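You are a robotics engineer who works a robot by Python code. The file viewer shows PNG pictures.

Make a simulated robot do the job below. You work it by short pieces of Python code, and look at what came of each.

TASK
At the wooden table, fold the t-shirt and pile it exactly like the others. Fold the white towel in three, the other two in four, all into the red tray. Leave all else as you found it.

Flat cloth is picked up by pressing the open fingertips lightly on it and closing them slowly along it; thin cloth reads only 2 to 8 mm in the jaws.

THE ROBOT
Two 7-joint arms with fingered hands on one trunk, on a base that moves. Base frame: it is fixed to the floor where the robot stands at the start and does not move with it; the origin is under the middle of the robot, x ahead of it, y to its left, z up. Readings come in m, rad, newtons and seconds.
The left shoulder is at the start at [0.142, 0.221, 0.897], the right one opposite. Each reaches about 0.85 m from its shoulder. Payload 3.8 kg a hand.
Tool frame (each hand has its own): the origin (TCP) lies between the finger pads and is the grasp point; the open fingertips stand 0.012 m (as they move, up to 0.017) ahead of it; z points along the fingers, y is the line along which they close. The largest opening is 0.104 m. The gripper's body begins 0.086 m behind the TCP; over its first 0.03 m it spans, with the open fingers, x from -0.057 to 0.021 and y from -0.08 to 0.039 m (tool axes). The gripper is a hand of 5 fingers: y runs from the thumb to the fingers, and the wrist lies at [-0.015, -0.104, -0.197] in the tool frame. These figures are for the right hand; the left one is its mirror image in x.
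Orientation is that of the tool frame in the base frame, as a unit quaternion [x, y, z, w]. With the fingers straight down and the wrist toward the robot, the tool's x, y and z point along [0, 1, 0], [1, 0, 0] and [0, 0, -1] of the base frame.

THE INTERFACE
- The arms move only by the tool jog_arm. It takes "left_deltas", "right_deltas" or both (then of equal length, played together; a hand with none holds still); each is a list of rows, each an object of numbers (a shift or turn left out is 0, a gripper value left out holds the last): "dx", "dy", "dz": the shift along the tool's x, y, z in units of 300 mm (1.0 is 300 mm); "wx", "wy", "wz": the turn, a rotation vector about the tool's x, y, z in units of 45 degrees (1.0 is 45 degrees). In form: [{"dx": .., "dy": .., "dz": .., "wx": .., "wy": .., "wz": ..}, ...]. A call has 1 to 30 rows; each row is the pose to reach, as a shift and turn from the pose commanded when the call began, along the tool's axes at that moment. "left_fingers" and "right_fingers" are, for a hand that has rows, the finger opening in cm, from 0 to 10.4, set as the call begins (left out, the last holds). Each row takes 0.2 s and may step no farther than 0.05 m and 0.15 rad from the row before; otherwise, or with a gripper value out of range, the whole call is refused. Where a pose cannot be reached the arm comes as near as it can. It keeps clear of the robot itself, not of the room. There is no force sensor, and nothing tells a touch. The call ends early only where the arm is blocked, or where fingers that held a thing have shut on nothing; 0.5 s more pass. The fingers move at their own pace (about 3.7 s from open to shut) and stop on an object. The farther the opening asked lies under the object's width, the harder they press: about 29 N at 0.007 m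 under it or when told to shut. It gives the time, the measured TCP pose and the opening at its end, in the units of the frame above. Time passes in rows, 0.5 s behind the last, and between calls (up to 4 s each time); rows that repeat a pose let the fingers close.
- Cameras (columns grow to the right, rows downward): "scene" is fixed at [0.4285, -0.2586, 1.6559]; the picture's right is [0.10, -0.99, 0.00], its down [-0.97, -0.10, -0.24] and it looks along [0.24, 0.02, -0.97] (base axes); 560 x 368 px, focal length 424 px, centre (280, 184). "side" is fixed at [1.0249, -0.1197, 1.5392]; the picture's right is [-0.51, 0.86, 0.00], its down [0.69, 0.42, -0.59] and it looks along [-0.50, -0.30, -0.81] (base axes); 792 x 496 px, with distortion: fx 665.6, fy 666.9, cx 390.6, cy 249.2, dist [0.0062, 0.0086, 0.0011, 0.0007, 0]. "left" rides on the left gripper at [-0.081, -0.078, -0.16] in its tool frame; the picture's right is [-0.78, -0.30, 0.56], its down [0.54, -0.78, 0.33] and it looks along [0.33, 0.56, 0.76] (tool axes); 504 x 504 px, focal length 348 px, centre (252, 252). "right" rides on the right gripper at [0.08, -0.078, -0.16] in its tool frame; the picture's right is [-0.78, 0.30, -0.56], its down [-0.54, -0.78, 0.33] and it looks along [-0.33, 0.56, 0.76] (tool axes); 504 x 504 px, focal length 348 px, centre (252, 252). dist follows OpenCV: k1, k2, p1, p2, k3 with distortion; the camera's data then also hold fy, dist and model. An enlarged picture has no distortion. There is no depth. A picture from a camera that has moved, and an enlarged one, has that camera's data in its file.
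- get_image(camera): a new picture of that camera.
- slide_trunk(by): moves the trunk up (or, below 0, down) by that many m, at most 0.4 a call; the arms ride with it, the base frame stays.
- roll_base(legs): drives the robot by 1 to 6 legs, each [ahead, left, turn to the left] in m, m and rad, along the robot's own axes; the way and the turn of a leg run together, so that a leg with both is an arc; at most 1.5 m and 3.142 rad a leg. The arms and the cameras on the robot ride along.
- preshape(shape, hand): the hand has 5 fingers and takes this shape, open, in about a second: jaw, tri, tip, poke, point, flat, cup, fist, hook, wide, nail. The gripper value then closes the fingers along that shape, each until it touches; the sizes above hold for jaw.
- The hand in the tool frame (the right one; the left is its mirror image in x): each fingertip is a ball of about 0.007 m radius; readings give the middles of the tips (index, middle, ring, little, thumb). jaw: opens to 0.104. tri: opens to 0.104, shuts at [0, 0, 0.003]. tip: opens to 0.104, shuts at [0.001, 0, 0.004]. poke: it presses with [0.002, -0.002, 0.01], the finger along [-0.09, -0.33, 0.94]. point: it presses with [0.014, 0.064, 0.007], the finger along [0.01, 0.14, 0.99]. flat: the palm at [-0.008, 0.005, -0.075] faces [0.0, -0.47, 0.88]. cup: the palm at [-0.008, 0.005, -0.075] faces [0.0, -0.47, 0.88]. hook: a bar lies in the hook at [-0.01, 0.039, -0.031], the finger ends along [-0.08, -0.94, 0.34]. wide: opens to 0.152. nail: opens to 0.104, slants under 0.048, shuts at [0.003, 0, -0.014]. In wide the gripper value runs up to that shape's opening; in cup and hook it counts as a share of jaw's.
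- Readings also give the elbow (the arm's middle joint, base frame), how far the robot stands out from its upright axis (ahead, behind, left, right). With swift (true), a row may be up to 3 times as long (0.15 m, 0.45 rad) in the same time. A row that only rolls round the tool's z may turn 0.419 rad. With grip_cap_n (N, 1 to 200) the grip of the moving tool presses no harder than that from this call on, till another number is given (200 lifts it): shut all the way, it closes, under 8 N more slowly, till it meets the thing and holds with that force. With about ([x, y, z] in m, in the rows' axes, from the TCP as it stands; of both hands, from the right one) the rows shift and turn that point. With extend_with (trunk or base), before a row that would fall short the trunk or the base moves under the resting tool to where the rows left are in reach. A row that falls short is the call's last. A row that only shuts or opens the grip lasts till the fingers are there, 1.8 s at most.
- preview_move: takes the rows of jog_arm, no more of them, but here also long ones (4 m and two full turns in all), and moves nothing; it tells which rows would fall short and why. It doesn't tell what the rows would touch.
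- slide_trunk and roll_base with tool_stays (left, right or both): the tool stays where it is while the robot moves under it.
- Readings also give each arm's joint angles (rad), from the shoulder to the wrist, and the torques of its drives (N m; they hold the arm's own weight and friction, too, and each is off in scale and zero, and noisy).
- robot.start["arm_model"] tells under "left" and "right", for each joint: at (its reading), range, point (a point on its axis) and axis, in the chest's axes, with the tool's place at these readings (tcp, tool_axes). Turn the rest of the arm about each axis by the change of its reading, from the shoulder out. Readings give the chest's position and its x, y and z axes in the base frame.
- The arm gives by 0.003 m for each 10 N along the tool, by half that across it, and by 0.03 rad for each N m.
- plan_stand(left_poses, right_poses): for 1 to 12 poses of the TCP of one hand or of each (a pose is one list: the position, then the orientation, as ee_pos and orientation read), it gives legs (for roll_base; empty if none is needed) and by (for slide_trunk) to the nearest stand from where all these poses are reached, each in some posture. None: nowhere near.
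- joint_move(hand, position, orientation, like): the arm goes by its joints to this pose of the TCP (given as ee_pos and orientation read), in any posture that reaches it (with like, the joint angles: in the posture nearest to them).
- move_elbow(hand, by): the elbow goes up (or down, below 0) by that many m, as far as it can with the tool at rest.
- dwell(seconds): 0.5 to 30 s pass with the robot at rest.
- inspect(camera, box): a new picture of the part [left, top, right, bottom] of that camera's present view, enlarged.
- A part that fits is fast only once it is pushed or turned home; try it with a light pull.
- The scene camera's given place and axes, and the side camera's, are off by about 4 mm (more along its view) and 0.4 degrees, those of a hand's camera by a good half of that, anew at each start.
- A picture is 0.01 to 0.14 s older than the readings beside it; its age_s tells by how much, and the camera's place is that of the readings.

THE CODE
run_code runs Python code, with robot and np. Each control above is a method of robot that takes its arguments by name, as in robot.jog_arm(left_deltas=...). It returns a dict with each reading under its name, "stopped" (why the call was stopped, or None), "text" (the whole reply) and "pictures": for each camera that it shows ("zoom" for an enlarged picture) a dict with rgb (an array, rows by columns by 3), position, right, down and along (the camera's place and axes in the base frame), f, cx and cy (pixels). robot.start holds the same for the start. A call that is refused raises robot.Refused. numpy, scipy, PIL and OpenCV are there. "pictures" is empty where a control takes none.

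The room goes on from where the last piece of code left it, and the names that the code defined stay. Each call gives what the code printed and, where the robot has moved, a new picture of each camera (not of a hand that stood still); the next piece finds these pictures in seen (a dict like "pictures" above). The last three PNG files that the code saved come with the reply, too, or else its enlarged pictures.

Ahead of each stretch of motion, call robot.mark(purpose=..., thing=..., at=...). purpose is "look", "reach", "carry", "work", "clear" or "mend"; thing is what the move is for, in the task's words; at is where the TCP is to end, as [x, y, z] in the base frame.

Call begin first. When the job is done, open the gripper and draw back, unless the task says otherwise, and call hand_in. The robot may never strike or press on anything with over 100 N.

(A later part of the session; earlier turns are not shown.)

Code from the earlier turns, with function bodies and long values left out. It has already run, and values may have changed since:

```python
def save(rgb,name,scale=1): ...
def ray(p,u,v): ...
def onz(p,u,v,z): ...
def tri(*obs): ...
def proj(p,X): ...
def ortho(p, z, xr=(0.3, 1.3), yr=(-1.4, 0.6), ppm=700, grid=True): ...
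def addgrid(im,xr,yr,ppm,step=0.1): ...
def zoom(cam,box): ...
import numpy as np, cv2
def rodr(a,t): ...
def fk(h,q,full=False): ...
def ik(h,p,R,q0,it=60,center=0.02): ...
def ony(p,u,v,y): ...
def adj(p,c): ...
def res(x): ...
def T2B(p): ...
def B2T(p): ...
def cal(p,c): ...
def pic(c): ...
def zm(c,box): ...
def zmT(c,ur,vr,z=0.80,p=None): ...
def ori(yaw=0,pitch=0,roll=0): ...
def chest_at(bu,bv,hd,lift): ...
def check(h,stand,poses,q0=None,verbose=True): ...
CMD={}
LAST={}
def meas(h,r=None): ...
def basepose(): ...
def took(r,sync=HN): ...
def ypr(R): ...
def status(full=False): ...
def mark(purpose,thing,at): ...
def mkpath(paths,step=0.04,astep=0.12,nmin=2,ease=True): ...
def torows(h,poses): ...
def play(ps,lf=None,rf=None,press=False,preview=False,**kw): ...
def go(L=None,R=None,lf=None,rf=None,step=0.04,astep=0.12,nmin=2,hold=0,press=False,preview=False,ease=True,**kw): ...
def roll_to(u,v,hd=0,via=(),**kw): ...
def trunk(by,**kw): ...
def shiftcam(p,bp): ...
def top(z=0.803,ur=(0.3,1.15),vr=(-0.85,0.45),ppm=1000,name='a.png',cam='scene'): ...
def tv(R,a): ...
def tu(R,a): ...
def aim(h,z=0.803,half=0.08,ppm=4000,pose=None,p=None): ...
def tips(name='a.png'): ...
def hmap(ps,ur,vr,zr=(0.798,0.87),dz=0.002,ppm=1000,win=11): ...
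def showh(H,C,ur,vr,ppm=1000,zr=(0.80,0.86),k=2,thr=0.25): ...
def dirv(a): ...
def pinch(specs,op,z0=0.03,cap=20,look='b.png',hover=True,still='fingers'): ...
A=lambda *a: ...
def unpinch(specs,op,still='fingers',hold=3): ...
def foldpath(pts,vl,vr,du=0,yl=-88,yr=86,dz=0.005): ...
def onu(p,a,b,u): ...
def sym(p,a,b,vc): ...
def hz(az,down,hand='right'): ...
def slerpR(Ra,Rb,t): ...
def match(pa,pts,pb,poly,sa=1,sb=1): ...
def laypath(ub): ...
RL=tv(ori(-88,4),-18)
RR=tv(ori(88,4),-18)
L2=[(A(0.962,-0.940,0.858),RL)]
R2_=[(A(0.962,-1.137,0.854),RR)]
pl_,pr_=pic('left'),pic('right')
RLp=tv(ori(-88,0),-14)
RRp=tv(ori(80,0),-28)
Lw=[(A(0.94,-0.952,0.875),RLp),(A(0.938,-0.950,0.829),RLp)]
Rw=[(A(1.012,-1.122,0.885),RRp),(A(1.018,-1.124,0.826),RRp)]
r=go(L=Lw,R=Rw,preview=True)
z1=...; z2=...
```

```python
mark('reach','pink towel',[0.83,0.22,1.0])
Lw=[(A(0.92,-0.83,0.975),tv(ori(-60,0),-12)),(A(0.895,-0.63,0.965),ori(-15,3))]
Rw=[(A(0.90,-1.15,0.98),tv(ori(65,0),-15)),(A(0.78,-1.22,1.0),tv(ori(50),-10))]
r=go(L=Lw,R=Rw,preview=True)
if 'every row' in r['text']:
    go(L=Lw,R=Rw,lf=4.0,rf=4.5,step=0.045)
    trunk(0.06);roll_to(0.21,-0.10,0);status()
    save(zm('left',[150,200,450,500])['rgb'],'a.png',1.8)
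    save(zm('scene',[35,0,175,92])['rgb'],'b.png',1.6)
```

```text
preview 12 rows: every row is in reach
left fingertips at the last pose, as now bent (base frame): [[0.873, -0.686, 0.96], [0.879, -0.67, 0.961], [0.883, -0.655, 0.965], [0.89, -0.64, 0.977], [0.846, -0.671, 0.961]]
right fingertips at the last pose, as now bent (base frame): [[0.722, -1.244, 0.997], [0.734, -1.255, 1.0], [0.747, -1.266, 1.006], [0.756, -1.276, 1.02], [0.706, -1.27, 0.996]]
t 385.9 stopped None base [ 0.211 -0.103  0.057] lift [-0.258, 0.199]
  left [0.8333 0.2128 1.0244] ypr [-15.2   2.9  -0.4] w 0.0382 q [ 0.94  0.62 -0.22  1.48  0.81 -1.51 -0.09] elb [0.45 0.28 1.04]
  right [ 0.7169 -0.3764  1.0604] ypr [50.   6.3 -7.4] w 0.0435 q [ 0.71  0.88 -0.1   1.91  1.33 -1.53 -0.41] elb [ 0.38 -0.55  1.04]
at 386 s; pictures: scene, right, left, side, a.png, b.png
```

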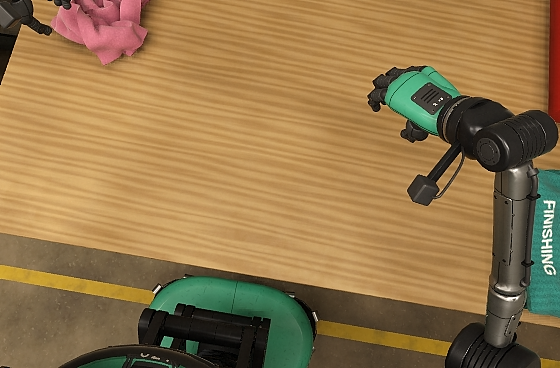

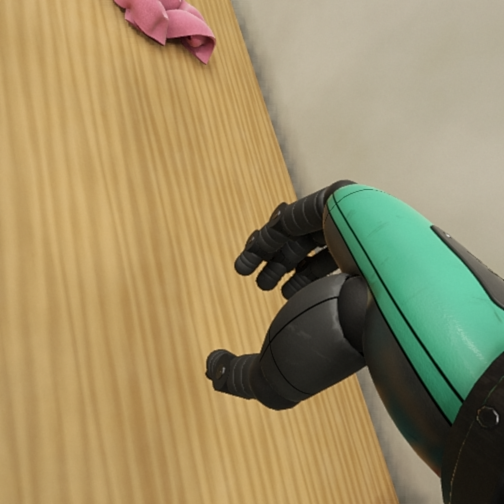

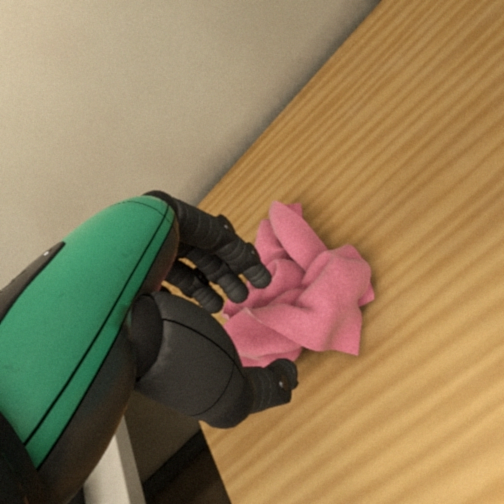

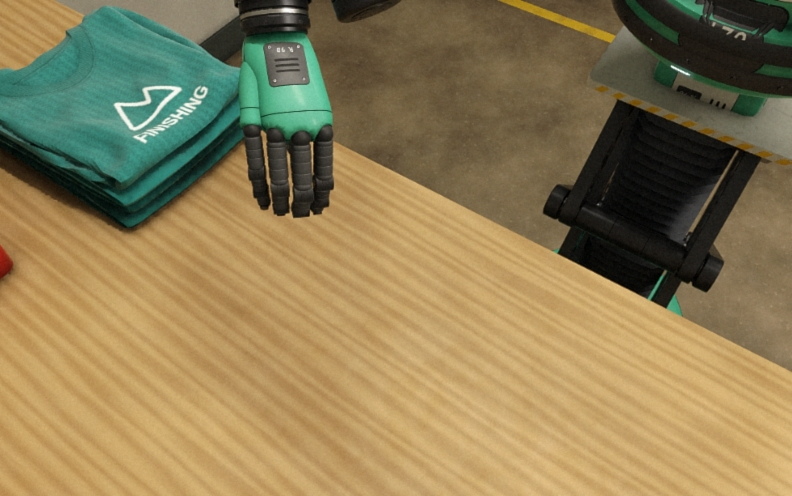

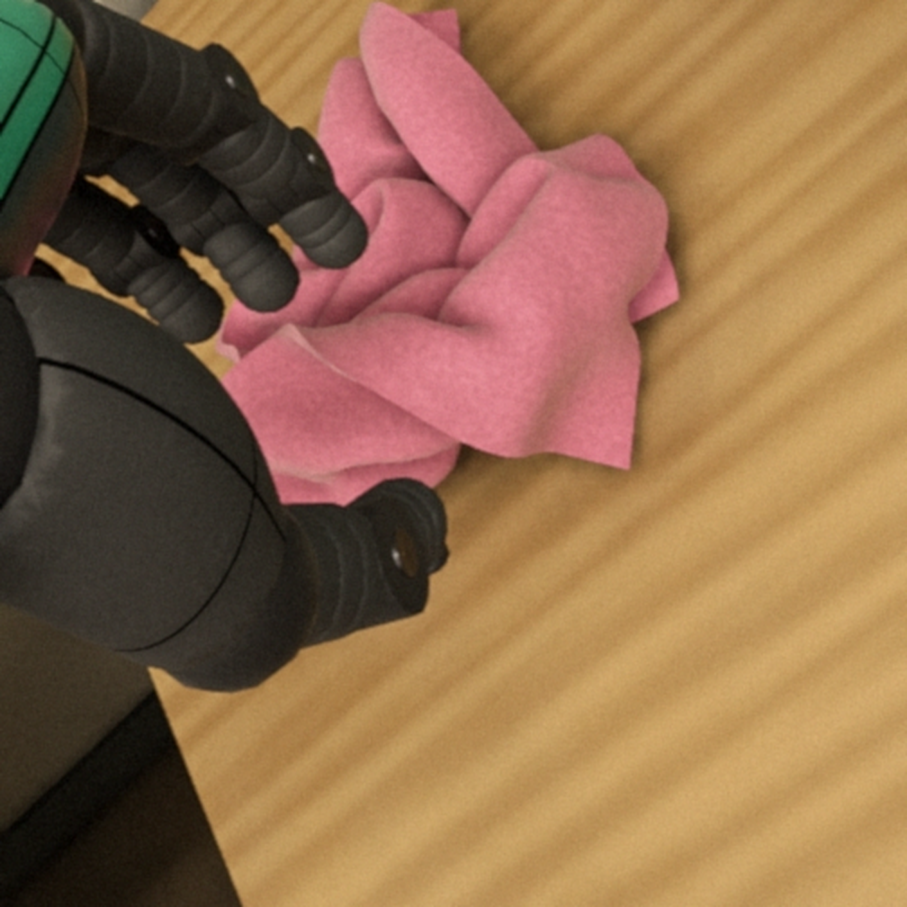

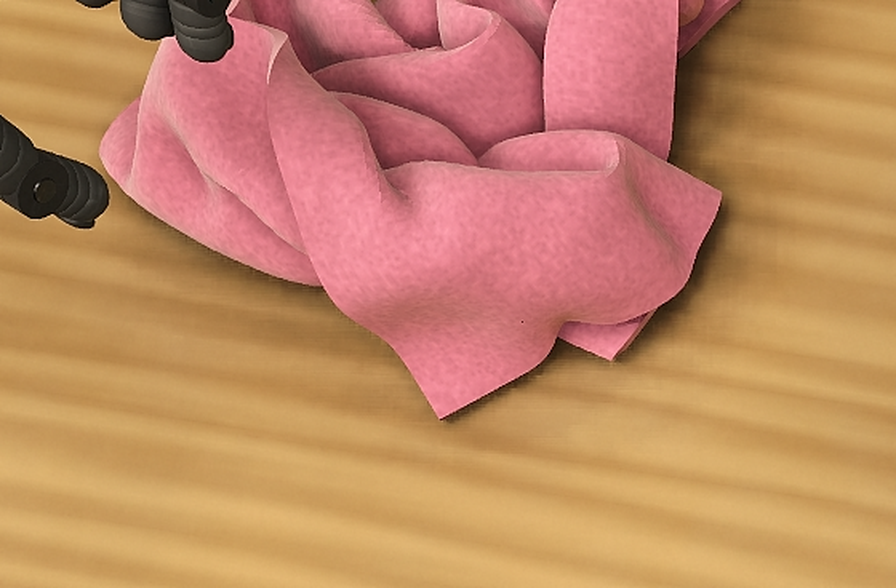

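```python
im0=ortho(zm('scene',[35,0,175,92]),0.805,(0.82,0.98),(0.14,0.30),4000)
RL=ori(-10,3)
mark('reach','pink towel',[0.895,0.219,0.82])
Lw=[(A(0.885,0.221,0.868),RL)]
r=go(L=Lw+[(A(0.90,0.219,0.815),RL)],preview=True)
if 'every row' in r['text']:
    go(L=Lw,lf=3.5,step=0.04);status()
    save(np.hstack([im0,aim('left',0.805)]),'a.png')
    save(zm('left',[200,240,420,460])['rgb'],'b.png',1.6)
```

```text
preview 7 rows: every row is in reach
left fingertips at the last pose, as now bent (base frame): [[0.935, 0.16, 0.811], [0.939, 0.176, 0.812], [0.944, 0.193, 0.817], [0.948, 0.207, 0.829], [0.883, 0.178, 0.811]]
t 387.6 stopped None base [ 0.211 -0.103  0.057] lift [-0.258, 0.199]
  left [0.8844 0.2205 0.8681] ypr [-10.    3.   -0.2] w 0.0349 q [ 0.85  0.5  -0.28  1.14  0.68 -1.11 -0.16] elb [0.45 0.25 1.01]
  right [ 0.7171 -0.3768  1.0603] ypr [50.   6.3 -7.4] w 0.0435 q [ 0.71  0.88 -0.1   1.91  1.33 -1.53 -0.41] elb [ 0.38 -0.55  1.04]
Traceback (most recent call last):
  File "code156", line 8, in <module>
    save(np.hstack([im0,aim('left',0.805)]),'a.png')
         ~~~~~~~~~^^^^^^^^^^^^^^^^^^^^^^^^^
ValueError: all the input array dimensions except for the concatenation axis must match exactly, but along dimension 0, the array at index 0 has size 640 and the array at index 1 has size 639
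at 388 s; pictures: scene, left, side, 658_zoom.png, 661_zoom.png
```

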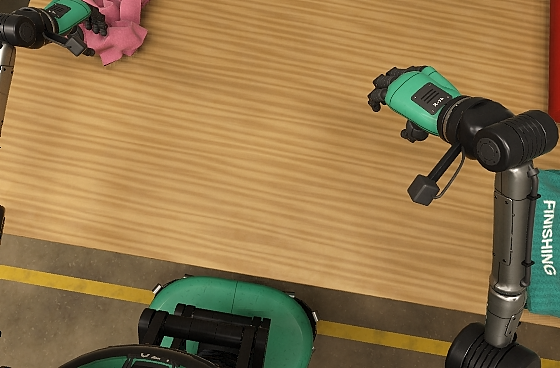

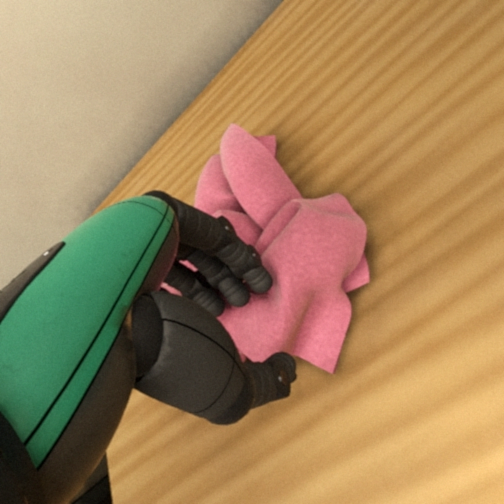

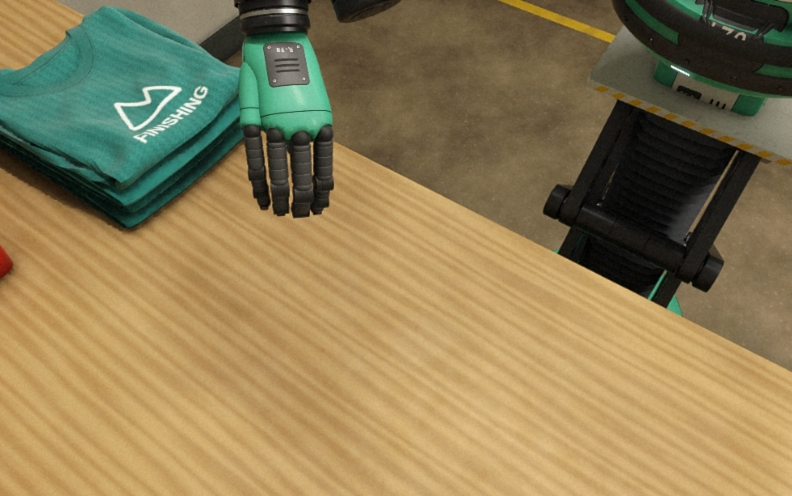

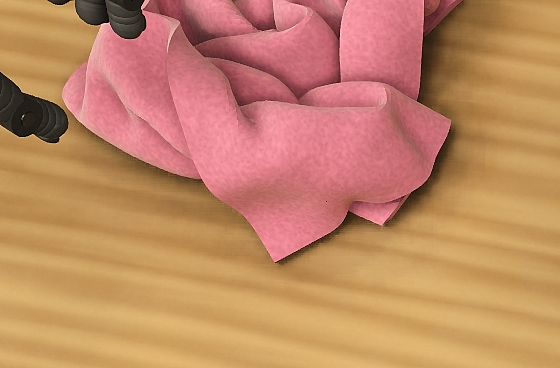

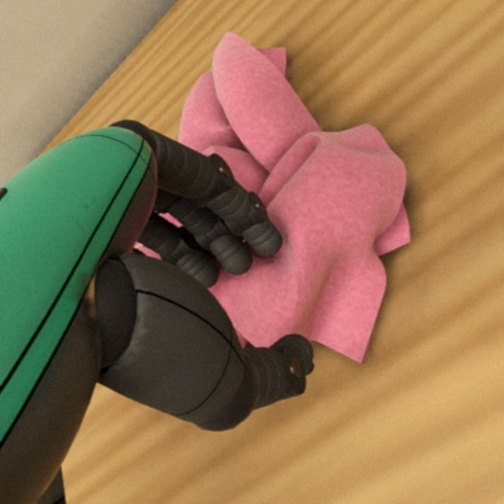

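```python
def hs(ims):
    H=max(i.shape[0] for i in ims);return np.hstack([np.pad(i,((0,H-i.shape[0]),(0,0),(0,0))) for i in ims])
save(hs([im0,aim('left',0.805)]),'a.png')
save(zm('left',[200,230,400,430])['rgb'],'b.png',1.6)
```

```text
at 388 s; pictures: a.png, b.png
```

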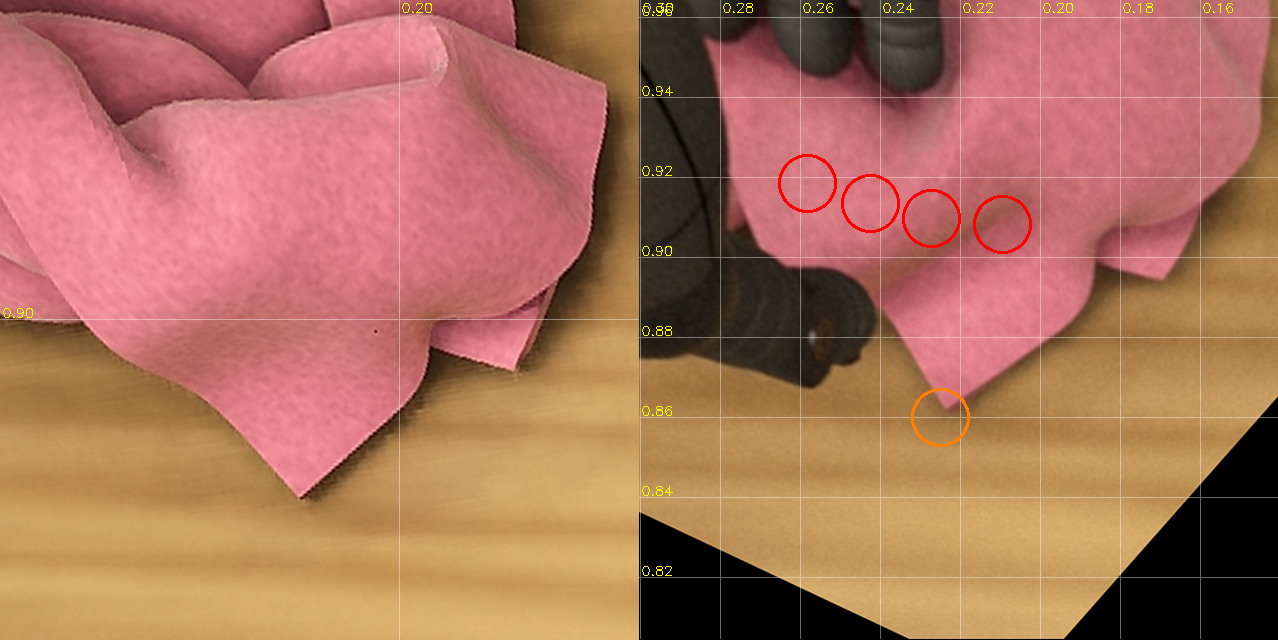

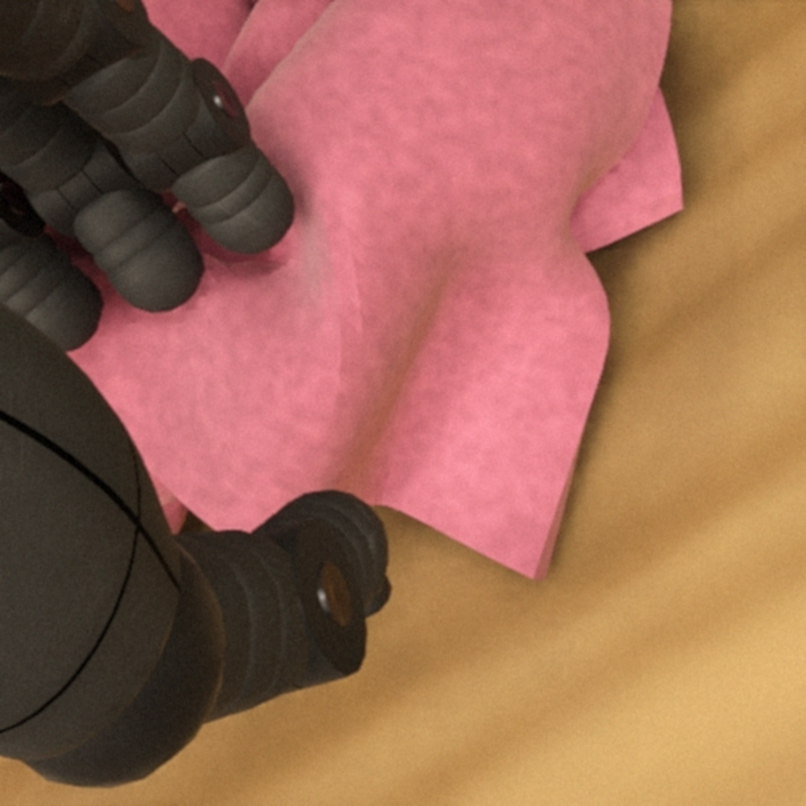

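```python
Ra=ori(-10,14)
go(L=[(A(0.892,0.218,0.84),Ra),(A(0.8935,0.2177,0.8212),Ra)],step=0.018,press=True)
go(L=[(A(0.875,0.221,0.8212),Ra),(A(0.858,0.224,0.819),ori(-10,9))],step=0.012,press=True)
pinch({'left':(A(0.858,0.224,0.8150),ori(-10,3))},3.5,hover=False)
status(True);save(zm('left',[150,200,400,450])['rgb'],'a.png',1.5)
```

```text
off left [0.001  0.0003 0.0086] 0.018
  off left [0.0028 0.0003 0.0051] 0.019
  off left [ 0.0033 -0.0004  0.0086] 0.026
  off left [0.0018 0.     0.0085] 0.023
left w 0.0122 tips y [0.0108, 0.0105, 0.0077, 0.0096, -0.005]
t 393.3 stopped None base [ 0.211 -0.103  0.057] lift [-0.258, 0.199]
  left [0.8753 0.2213 0.8235] ypr [-10.    4.2   0.6] w 0.0122 q [ 0.76  0.49 -0.28  1.13  0.67 -1.   -0.18] elb [0.43 0.25 0.99]
    tips [[-0.0059, 0.0108, 0.0041], [0.0112, 0.0105, 0.0018], [0.0267, 0.0077, -0.0007], [0.0434, 0.0096, -0.0121], [-0.0012, -0.005, -0.0001]] tq [9.05, 1.34, 2.19, 1.44, 0.21, -0.46, 0.21]
  right [ 0.7153 -0.3771  1.0608] ypr [50.   6.4 -7.4] w 0.0435 q [ 0.71  0.88 -0.1   1.91  1.33 -1.53 -0.41] elb [ 0.38 -0.55  1.04]
    tips [[0.0055, 0.0294, 0.004], [-0.0103, 0.0285, 0.0038], [-0.0285, 0.0298, -0.0004], [-0.0436, 0.0326, -0.0115], [0.0003, -0.0305, 0.0036]] tq [9.25, 4.54, 4.49, 2.83, 0.22, 0.61, -0.02]
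at 393 s; pictures: scene, left, side, b.png, a.png
```

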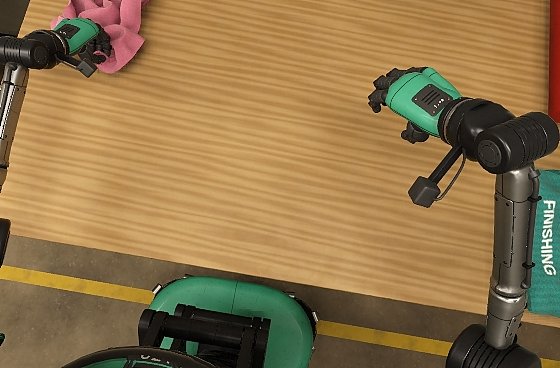

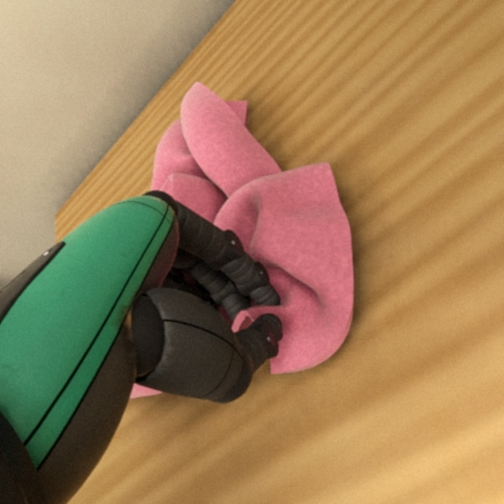

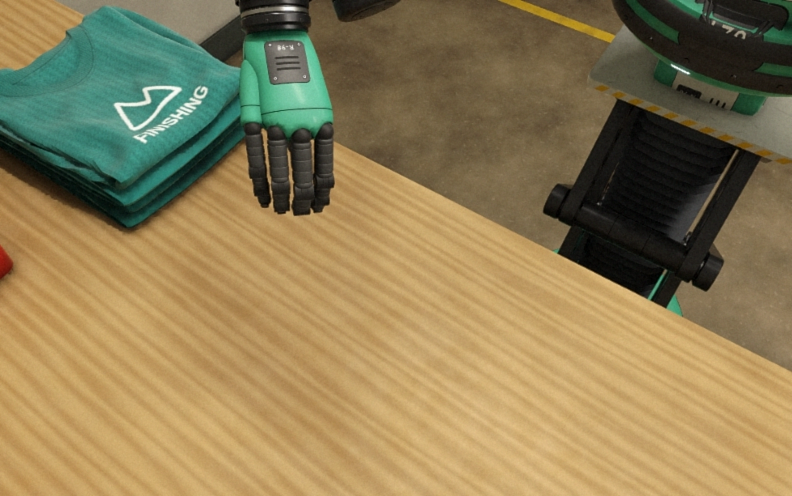

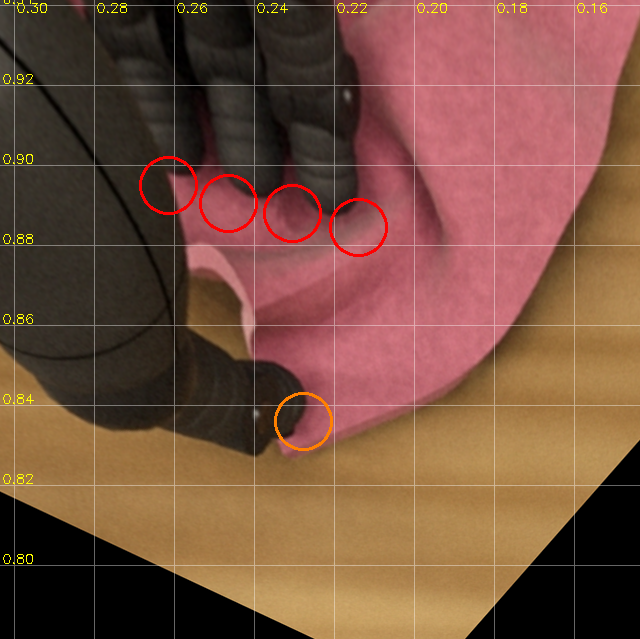

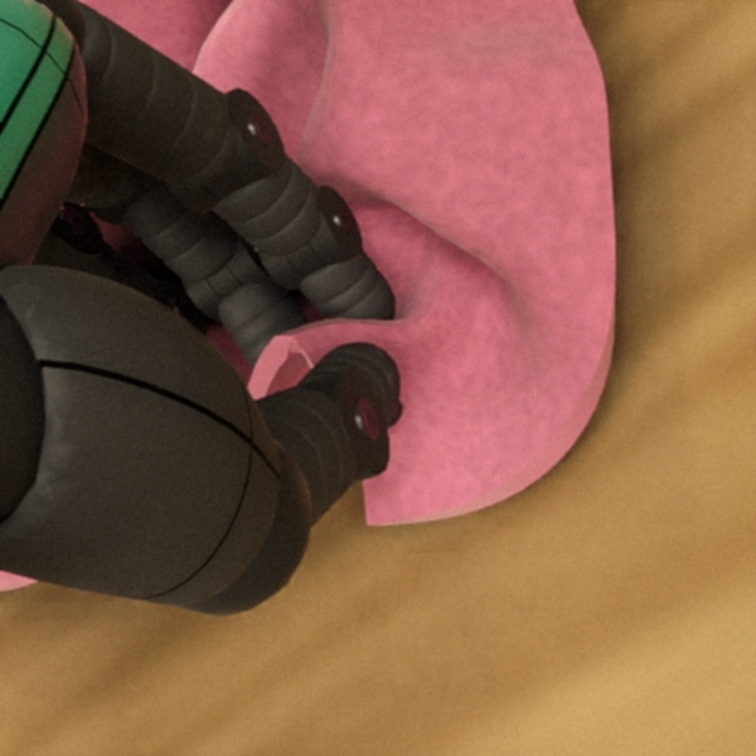

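```python
mark('carry','pink towel',[0.72,-0.08,1.33])
Lw=[(A(0.872,0.221,0.875),ori(-10,4)),(A(0.84,0.17,1.03),ori(-25,12)),(A(0.73,-0.07,1.155),ori(-45,22))]
r=go(L=Lw,preview=True)
if 'every row' in r['text']:
    go(L=Lw,step=0.04);trunk(0.17);status(True)
```

```text
preview 15 rows: every row is in reach
left fingertips at the last pose, as now bent (base frame): [[0.73, -0.121, 1.154], [0.742, -0.109, 1.156], [0.751, -0.096, 1.157], [0.761, -0.083, 1.169], [0.722, -0.107, 1.152]]
t 399.5 stopped None base [ 0.211 -0.103  0.057] lift [-0.428, 0.029]
  left [ 0.7308 -0.0709  1.3228] ypr [-45.1  21.8   0.1] w 0.0025 q [ 0.98  0.42 -0.47  1.87  0.98 -1.41  0.08] elb [0.46 0.22 1.23]
    tips [[-0.0035, 0.0123, 0.005], [0.0114, 0.0085, 0.0033], [0.027, 0.0037, 0.0008], [0.0432, 0.005, -0.0123], [-0.0021, -0.0047, 0.001]] tq [16.0, -2.23, 7.16, 3.06, 0.21, 1.05, 0.26]
  right [ 0.7175 -0.3769  1.2283] ypr [50.   6.3 -7.3] w 0.0435 q [ 0.71  0.88 -0.23  1.79  1.33 -1.46 -0.45] elb [ 0.37 -0.55  1.23]
    tips [[0.0055, 0.0294, 0.004], [-0.0103, 0.0285, 0.0038], [-0.0285, 0.0298, -0.0004], [-0.0436, 0.0326, -0.0115], [0.0003, -0.0305, 0.0036]] tq [10.33, 4.21, 4.84, 3.15, 0.33, 0.54, 0.02]
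at 400 s; pictures: scene, right, left, side
```

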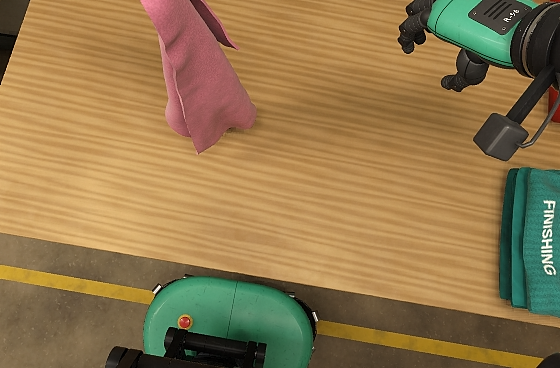

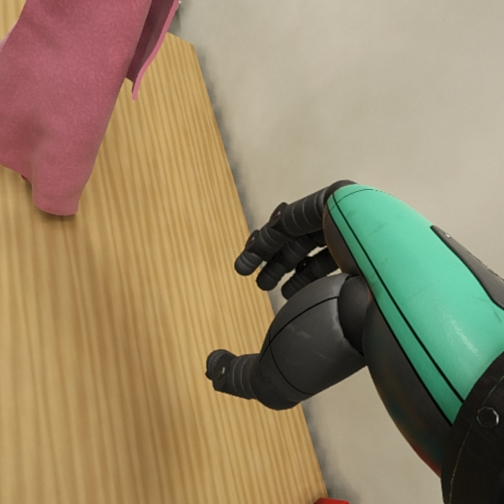

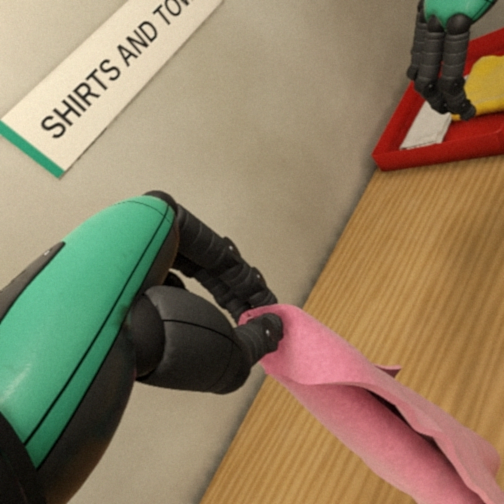

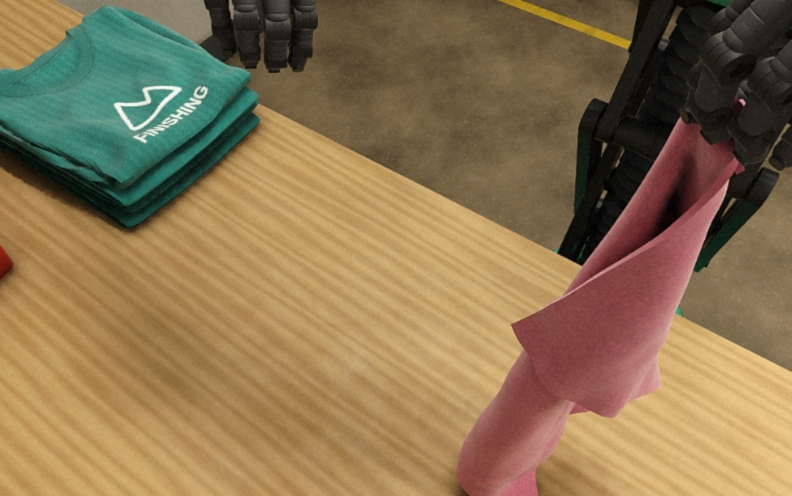

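```python
ps={c:pic(c) for c in ['scene','side','left','right']}
zs=zm('scene',[110,0,310,170]);zd=zm('side',[420,80,792,496]);zr=zm('right',[0,0,230,230])
save(zs['rgb'],'a.png',2);save(zd['rgb'],'b.png',1.6);save(zm('left',[230,270,504,504])['rgb'],'c.png',1.8)
print('short',tri((ps['scene'],238,49),(ps['side'],512,325),(ps['right'],135,100)))
print('long',tri((ps['scene'],198,154),(ps['side'],569,414)))
```

```text
short (array([ 0.7711, -0.1265,  1.1021]), [0.0026, 0.0011, 0.0029])
long (array([ 0.6777, -0.0479,  0.8448]), [0.0129, 0.0129])
at 403 s; pictures: a.png, b.png, c.png
```

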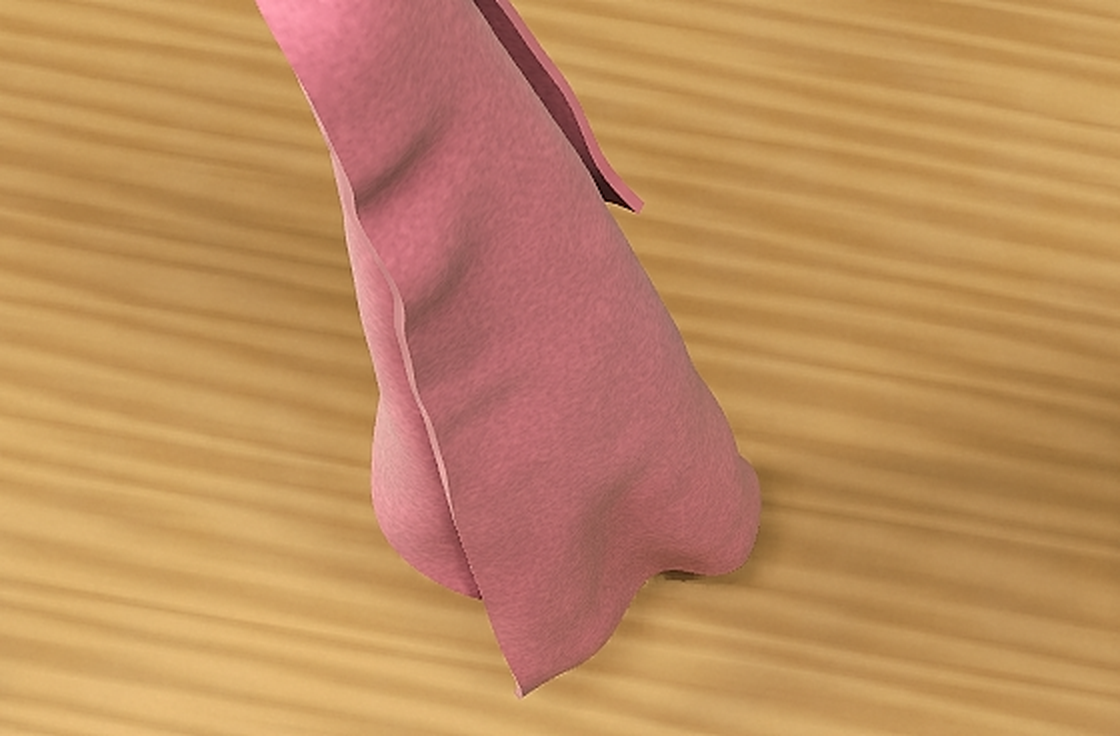

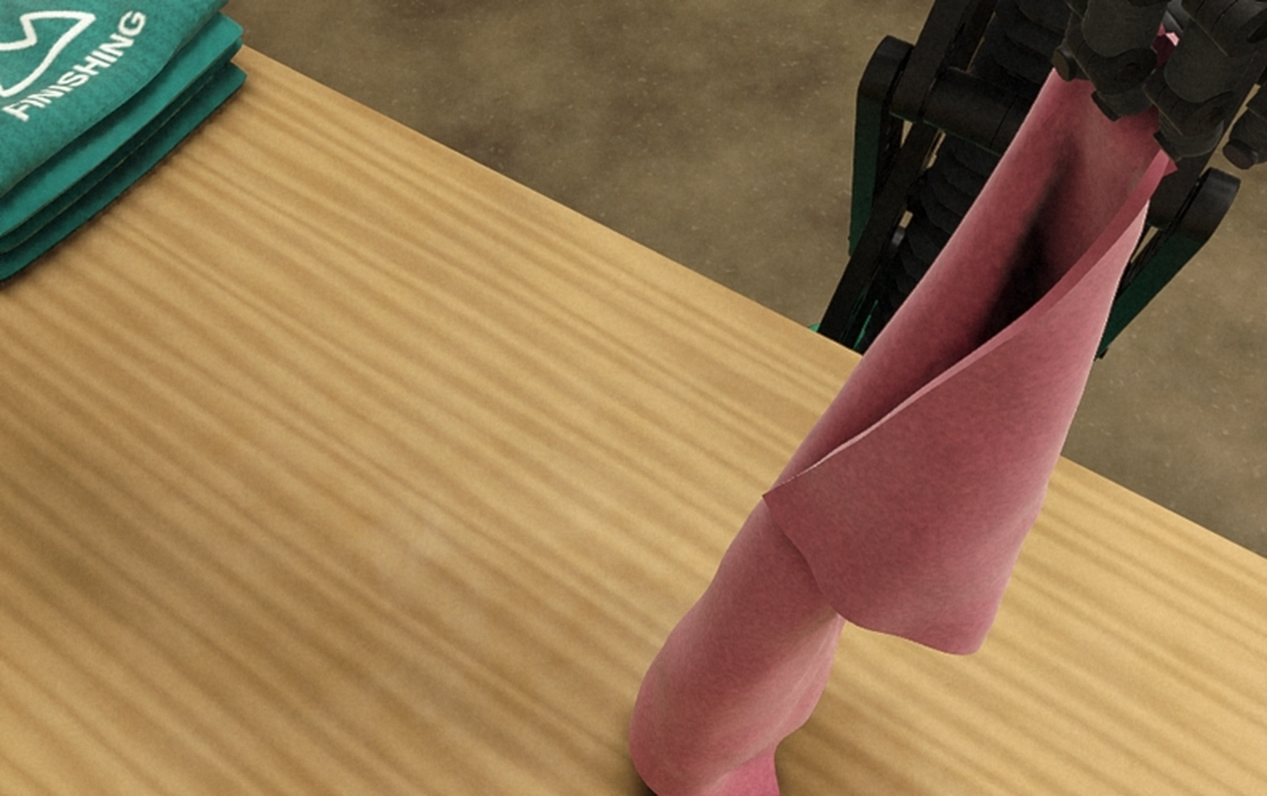

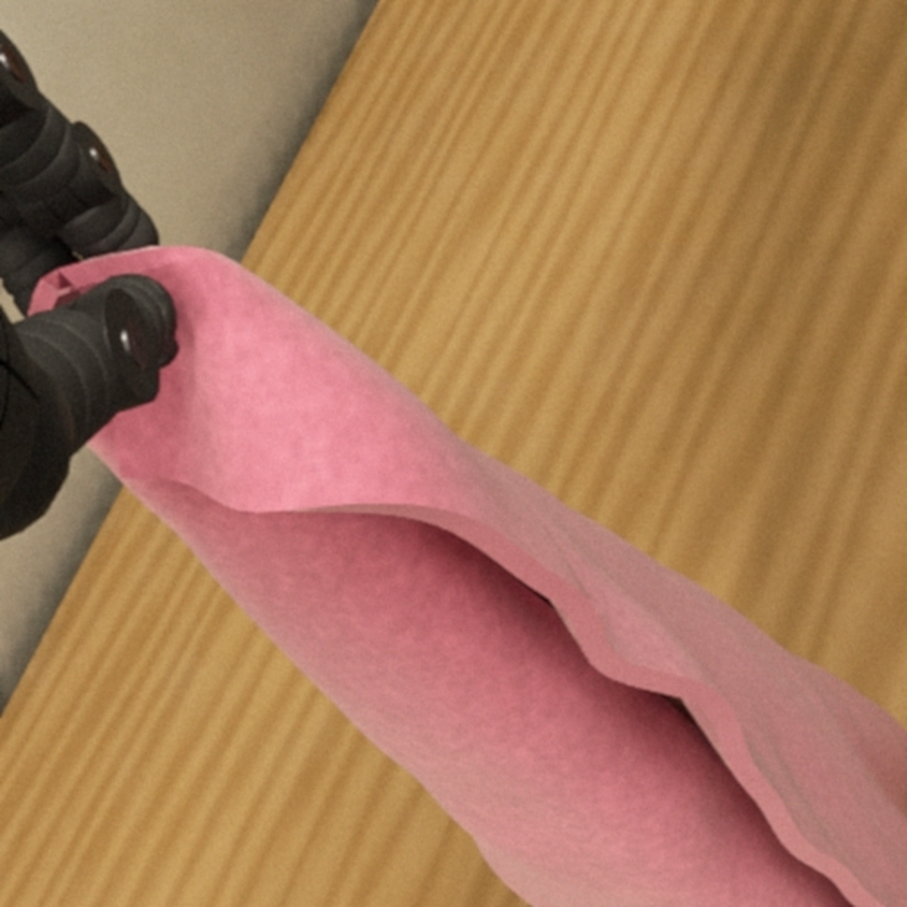

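```python
zl=zm('left',[230,270,504,504]);zs=zm('scene',[110,0,310,170])
for o in match(zs,[(335,160),(353,200),(403,300),(420,400),(452,510)],zl,[(260,512),(420,515),(550,595),(600,665),(680,695),(790,840),(850,907)],2,1.8): print(o)
for z in [0.84,0.87,0.90]: print([onz(zs,a/2,b/2,z).round(3) for a,b in [(521,695),(595,652),(650,580)]])
for y in [20,35,50]:
    check('left',(0.211,-0.103,0,0.45),[(A(0.75,-0.13,1.385),ori(y,25))],q0=LAST['left_joint angles'])
for az in [30,45,60]:
    check('right',(0.211,-0.103,0,0.45),[(A(0.74,-0.17,0.95),hz(az,28))],q0=LAST['right_joint angles'])
```

```text
(array([ 0.684 , -0.0645,  1.2485]), [0.0001, 0.0001])
(array([ 0.6847, -0.0636,  1.2286]), [0.0, 0.0])
(array([ 0.6845, -0.0645,  1.1767]), [0.0002, 0.0002])
(array([ 0.6807, -0.0562,  1.1164]), [0.0001, 0.0001])
(array([ 0.6849, -0.0546,  1.0426]), [0.012, 0.012])
[array([ 0.663, -0.043,  0.84 ]), array([ 0.689, -0.073,  0.84 ]), array([ 0.729, -0.092,  0.84 ])]
[array([ 0.655, -0.05 ,  0.87 ]), array([ 0.68 , -0.079,  0.87 ]), array([ 0.718, -0.097,  0.87 ])]
[array([ 0.647, -0.057,  0.9  ]), array([ 0.671, -0.085,  0.9  ]), array([ 0.708, -0.103,  0.9  ])]
left [ 0.75 -0.13  1.38] err 0.000 0.00 q [ 2.21  0.14 -1.85  1.56  1.13 -1.56  1.73] margin 0.45 j6 elbow [0.46 0.13 1.55]
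left [ 0.75 -0.13  1.38] err 0.000 0.00 q [ 2.29 -0.07 -2.    1.34  1.35 -1.65  1.84] margin 0.33 j2 elbow [0.45 0.07 1.56]
left [ 0.75 -0.13  1.38] err 0.000 0.00 q [ 2.25 -0.26 -2.08  1.05  1.47 -1.81  1.87] margin 0.14 j2 elbow [0.45 0.02 1.54]
right [ 0.74 -0.17  0.95] err 0.000 0.00 q [-0.07 -0.08 -0.36  1.51 -1.12 -0.61  2.41] margin 0.32 j2 elbow [ 0.23 -0.29  1.09]
right [ 0.74 -0.17  0.95] err 0.000 0.00 q [-0.09 -0.02 -0.27  1.56 -0.57 -0.35  1.84] margin 0.38 j2 elbow [ 0.23 -0.31  1.09]
right [ 0.74 -0.17  0.95] err 0.000 0.00 q [-0.03  0.08 -0.22  1.53  0.46 -0.32  0.85] margin 0.48 j2 elbow [ 0.24 -0.34  1.09]
at 403 s; pictures: 684_zoom.png, 685_zoom.png
```

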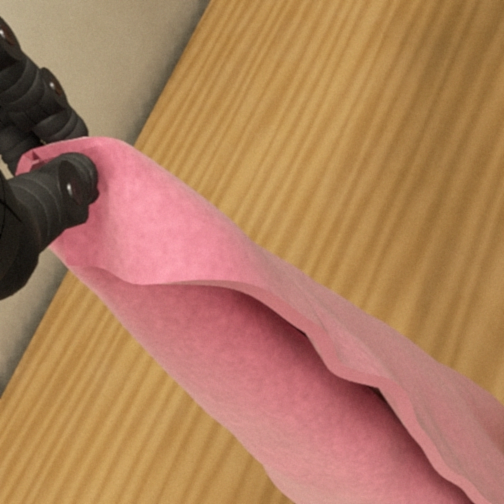

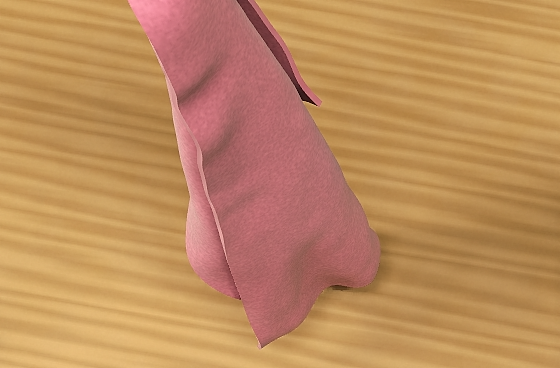

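```python
status(True)
ps=pic('scene'); pd=pic('side'); pr=pic('right')
save(hs([ps['rgb'],pd['rgb']]),'a.png',1.3)
save(pr['rgb'],'b.png',1.3)
import inspect as _i
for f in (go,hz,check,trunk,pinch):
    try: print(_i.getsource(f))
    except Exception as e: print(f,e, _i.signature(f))
```

```text
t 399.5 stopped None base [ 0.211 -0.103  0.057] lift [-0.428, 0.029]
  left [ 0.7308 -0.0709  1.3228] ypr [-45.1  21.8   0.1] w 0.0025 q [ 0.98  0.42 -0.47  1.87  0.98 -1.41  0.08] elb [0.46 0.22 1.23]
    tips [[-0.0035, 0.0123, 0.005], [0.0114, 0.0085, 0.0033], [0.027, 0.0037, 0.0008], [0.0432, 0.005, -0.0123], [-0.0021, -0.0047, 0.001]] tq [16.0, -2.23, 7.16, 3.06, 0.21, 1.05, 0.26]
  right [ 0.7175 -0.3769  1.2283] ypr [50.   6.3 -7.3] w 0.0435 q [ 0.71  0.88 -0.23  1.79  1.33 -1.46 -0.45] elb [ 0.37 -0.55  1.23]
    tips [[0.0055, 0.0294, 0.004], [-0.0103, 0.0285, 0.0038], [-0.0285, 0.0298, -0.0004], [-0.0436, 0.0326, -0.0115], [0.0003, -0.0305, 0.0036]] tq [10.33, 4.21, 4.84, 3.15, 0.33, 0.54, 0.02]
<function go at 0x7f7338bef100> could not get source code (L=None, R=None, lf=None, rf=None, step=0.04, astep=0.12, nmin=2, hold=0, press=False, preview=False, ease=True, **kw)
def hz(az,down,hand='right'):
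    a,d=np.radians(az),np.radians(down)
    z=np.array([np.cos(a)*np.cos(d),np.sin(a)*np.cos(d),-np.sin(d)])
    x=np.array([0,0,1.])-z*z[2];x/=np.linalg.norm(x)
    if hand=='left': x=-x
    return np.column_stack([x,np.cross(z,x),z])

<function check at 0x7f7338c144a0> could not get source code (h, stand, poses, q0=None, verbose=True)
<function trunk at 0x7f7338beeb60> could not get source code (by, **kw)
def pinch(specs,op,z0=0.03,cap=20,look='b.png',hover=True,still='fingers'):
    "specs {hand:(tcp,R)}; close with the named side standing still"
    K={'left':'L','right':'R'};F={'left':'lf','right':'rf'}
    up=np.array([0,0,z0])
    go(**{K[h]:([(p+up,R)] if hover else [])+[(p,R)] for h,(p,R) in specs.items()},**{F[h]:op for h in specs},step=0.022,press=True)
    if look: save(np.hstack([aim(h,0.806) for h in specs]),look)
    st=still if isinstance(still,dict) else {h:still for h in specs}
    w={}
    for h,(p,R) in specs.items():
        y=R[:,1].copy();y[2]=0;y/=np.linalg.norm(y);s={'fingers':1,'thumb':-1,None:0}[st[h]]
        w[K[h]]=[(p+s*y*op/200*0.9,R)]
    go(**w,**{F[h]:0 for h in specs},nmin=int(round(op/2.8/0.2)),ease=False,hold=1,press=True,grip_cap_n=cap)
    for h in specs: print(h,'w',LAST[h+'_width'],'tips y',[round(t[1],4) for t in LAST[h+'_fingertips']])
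at 403 s; pictures: a.png, b.png
```

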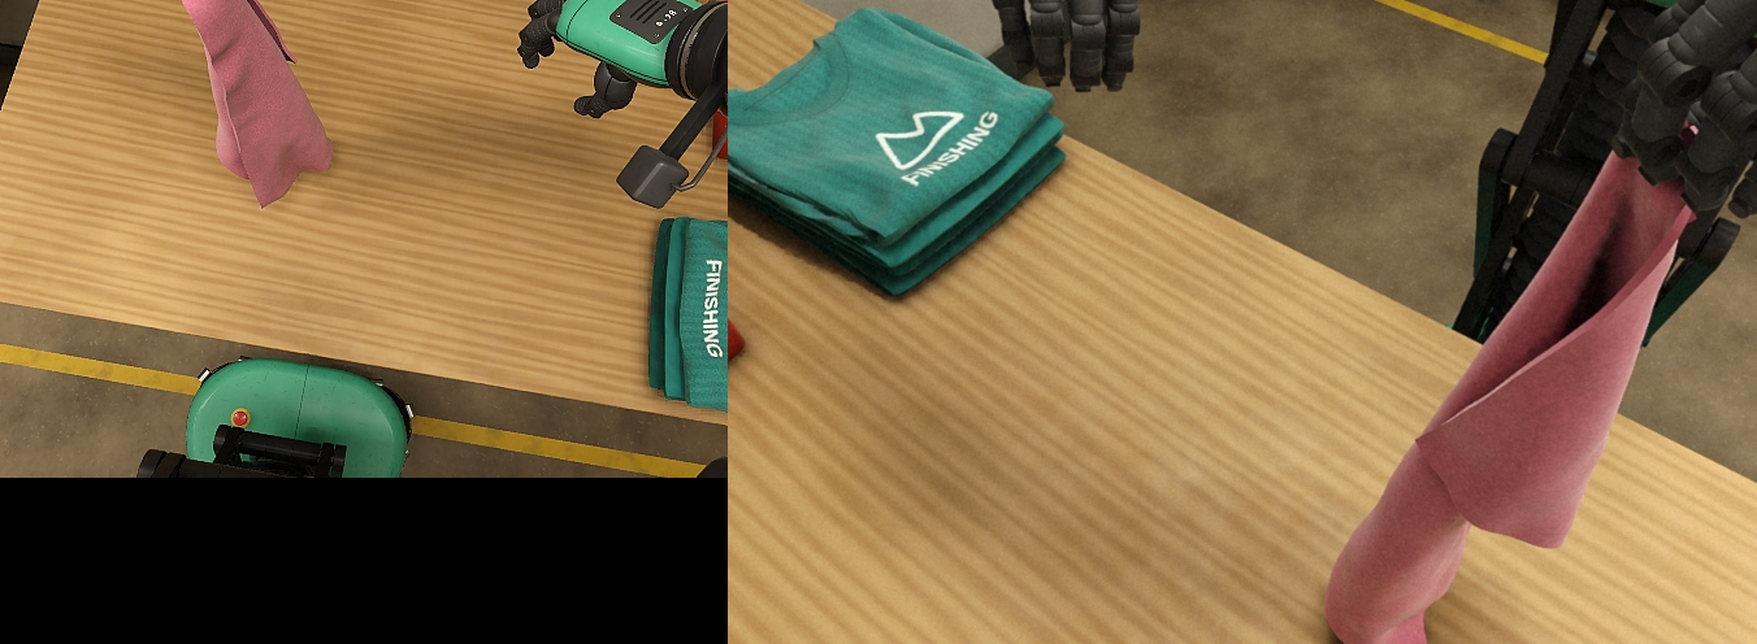

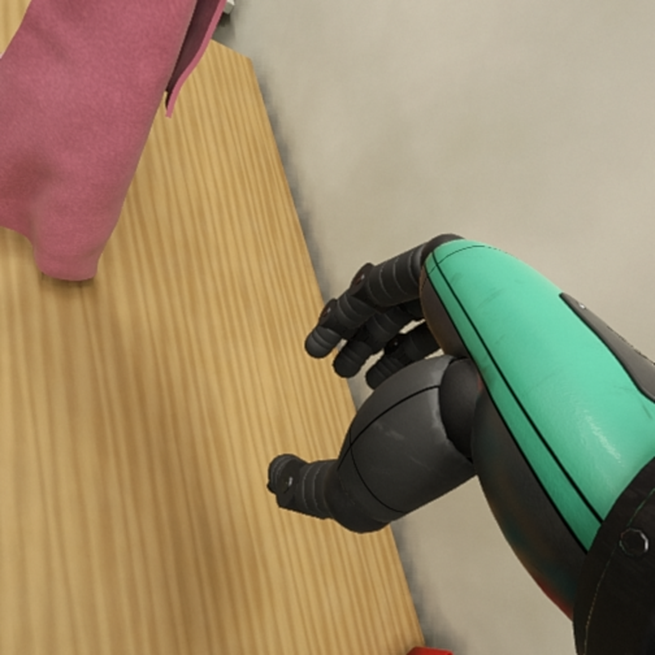

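```python
import inspect as _i
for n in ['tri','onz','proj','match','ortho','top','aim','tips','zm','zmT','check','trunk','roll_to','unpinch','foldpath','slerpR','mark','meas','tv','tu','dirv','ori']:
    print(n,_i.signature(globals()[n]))
z1=zm('scene',[130,0,290,170])
save(z1['rgb'],'a.png',1.3)
r=go(L=[(A(0.75,-0.13,1.36),ori(32,25))],R=[(A(0.66,-0.33,1.08),slerpR(CMD['right'][1],hz(48,28),0.6)),(A(0.63,-0.28,0.975),hz(48,28))],preview=True)
print(r['text'] if isinstance(r,dict) else r)
```

```text
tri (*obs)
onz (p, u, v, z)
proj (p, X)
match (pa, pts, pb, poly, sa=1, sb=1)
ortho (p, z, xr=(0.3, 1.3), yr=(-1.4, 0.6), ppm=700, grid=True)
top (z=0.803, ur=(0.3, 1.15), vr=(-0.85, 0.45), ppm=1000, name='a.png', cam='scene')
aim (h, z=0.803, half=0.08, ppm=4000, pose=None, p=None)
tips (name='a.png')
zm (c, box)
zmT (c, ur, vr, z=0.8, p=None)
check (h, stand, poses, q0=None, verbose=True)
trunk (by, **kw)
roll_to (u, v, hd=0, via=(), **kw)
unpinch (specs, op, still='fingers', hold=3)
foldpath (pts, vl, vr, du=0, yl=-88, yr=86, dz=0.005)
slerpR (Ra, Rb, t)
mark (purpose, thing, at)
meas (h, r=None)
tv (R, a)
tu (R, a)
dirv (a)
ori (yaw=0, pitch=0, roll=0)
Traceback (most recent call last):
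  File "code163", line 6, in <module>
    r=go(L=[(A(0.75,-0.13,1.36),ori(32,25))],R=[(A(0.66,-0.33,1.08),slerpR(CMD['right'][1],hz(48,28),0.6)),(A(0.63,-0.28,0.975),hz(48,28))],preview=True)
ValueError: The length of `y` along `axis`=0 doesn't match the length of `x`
at 403 s; pictures: a.png
```

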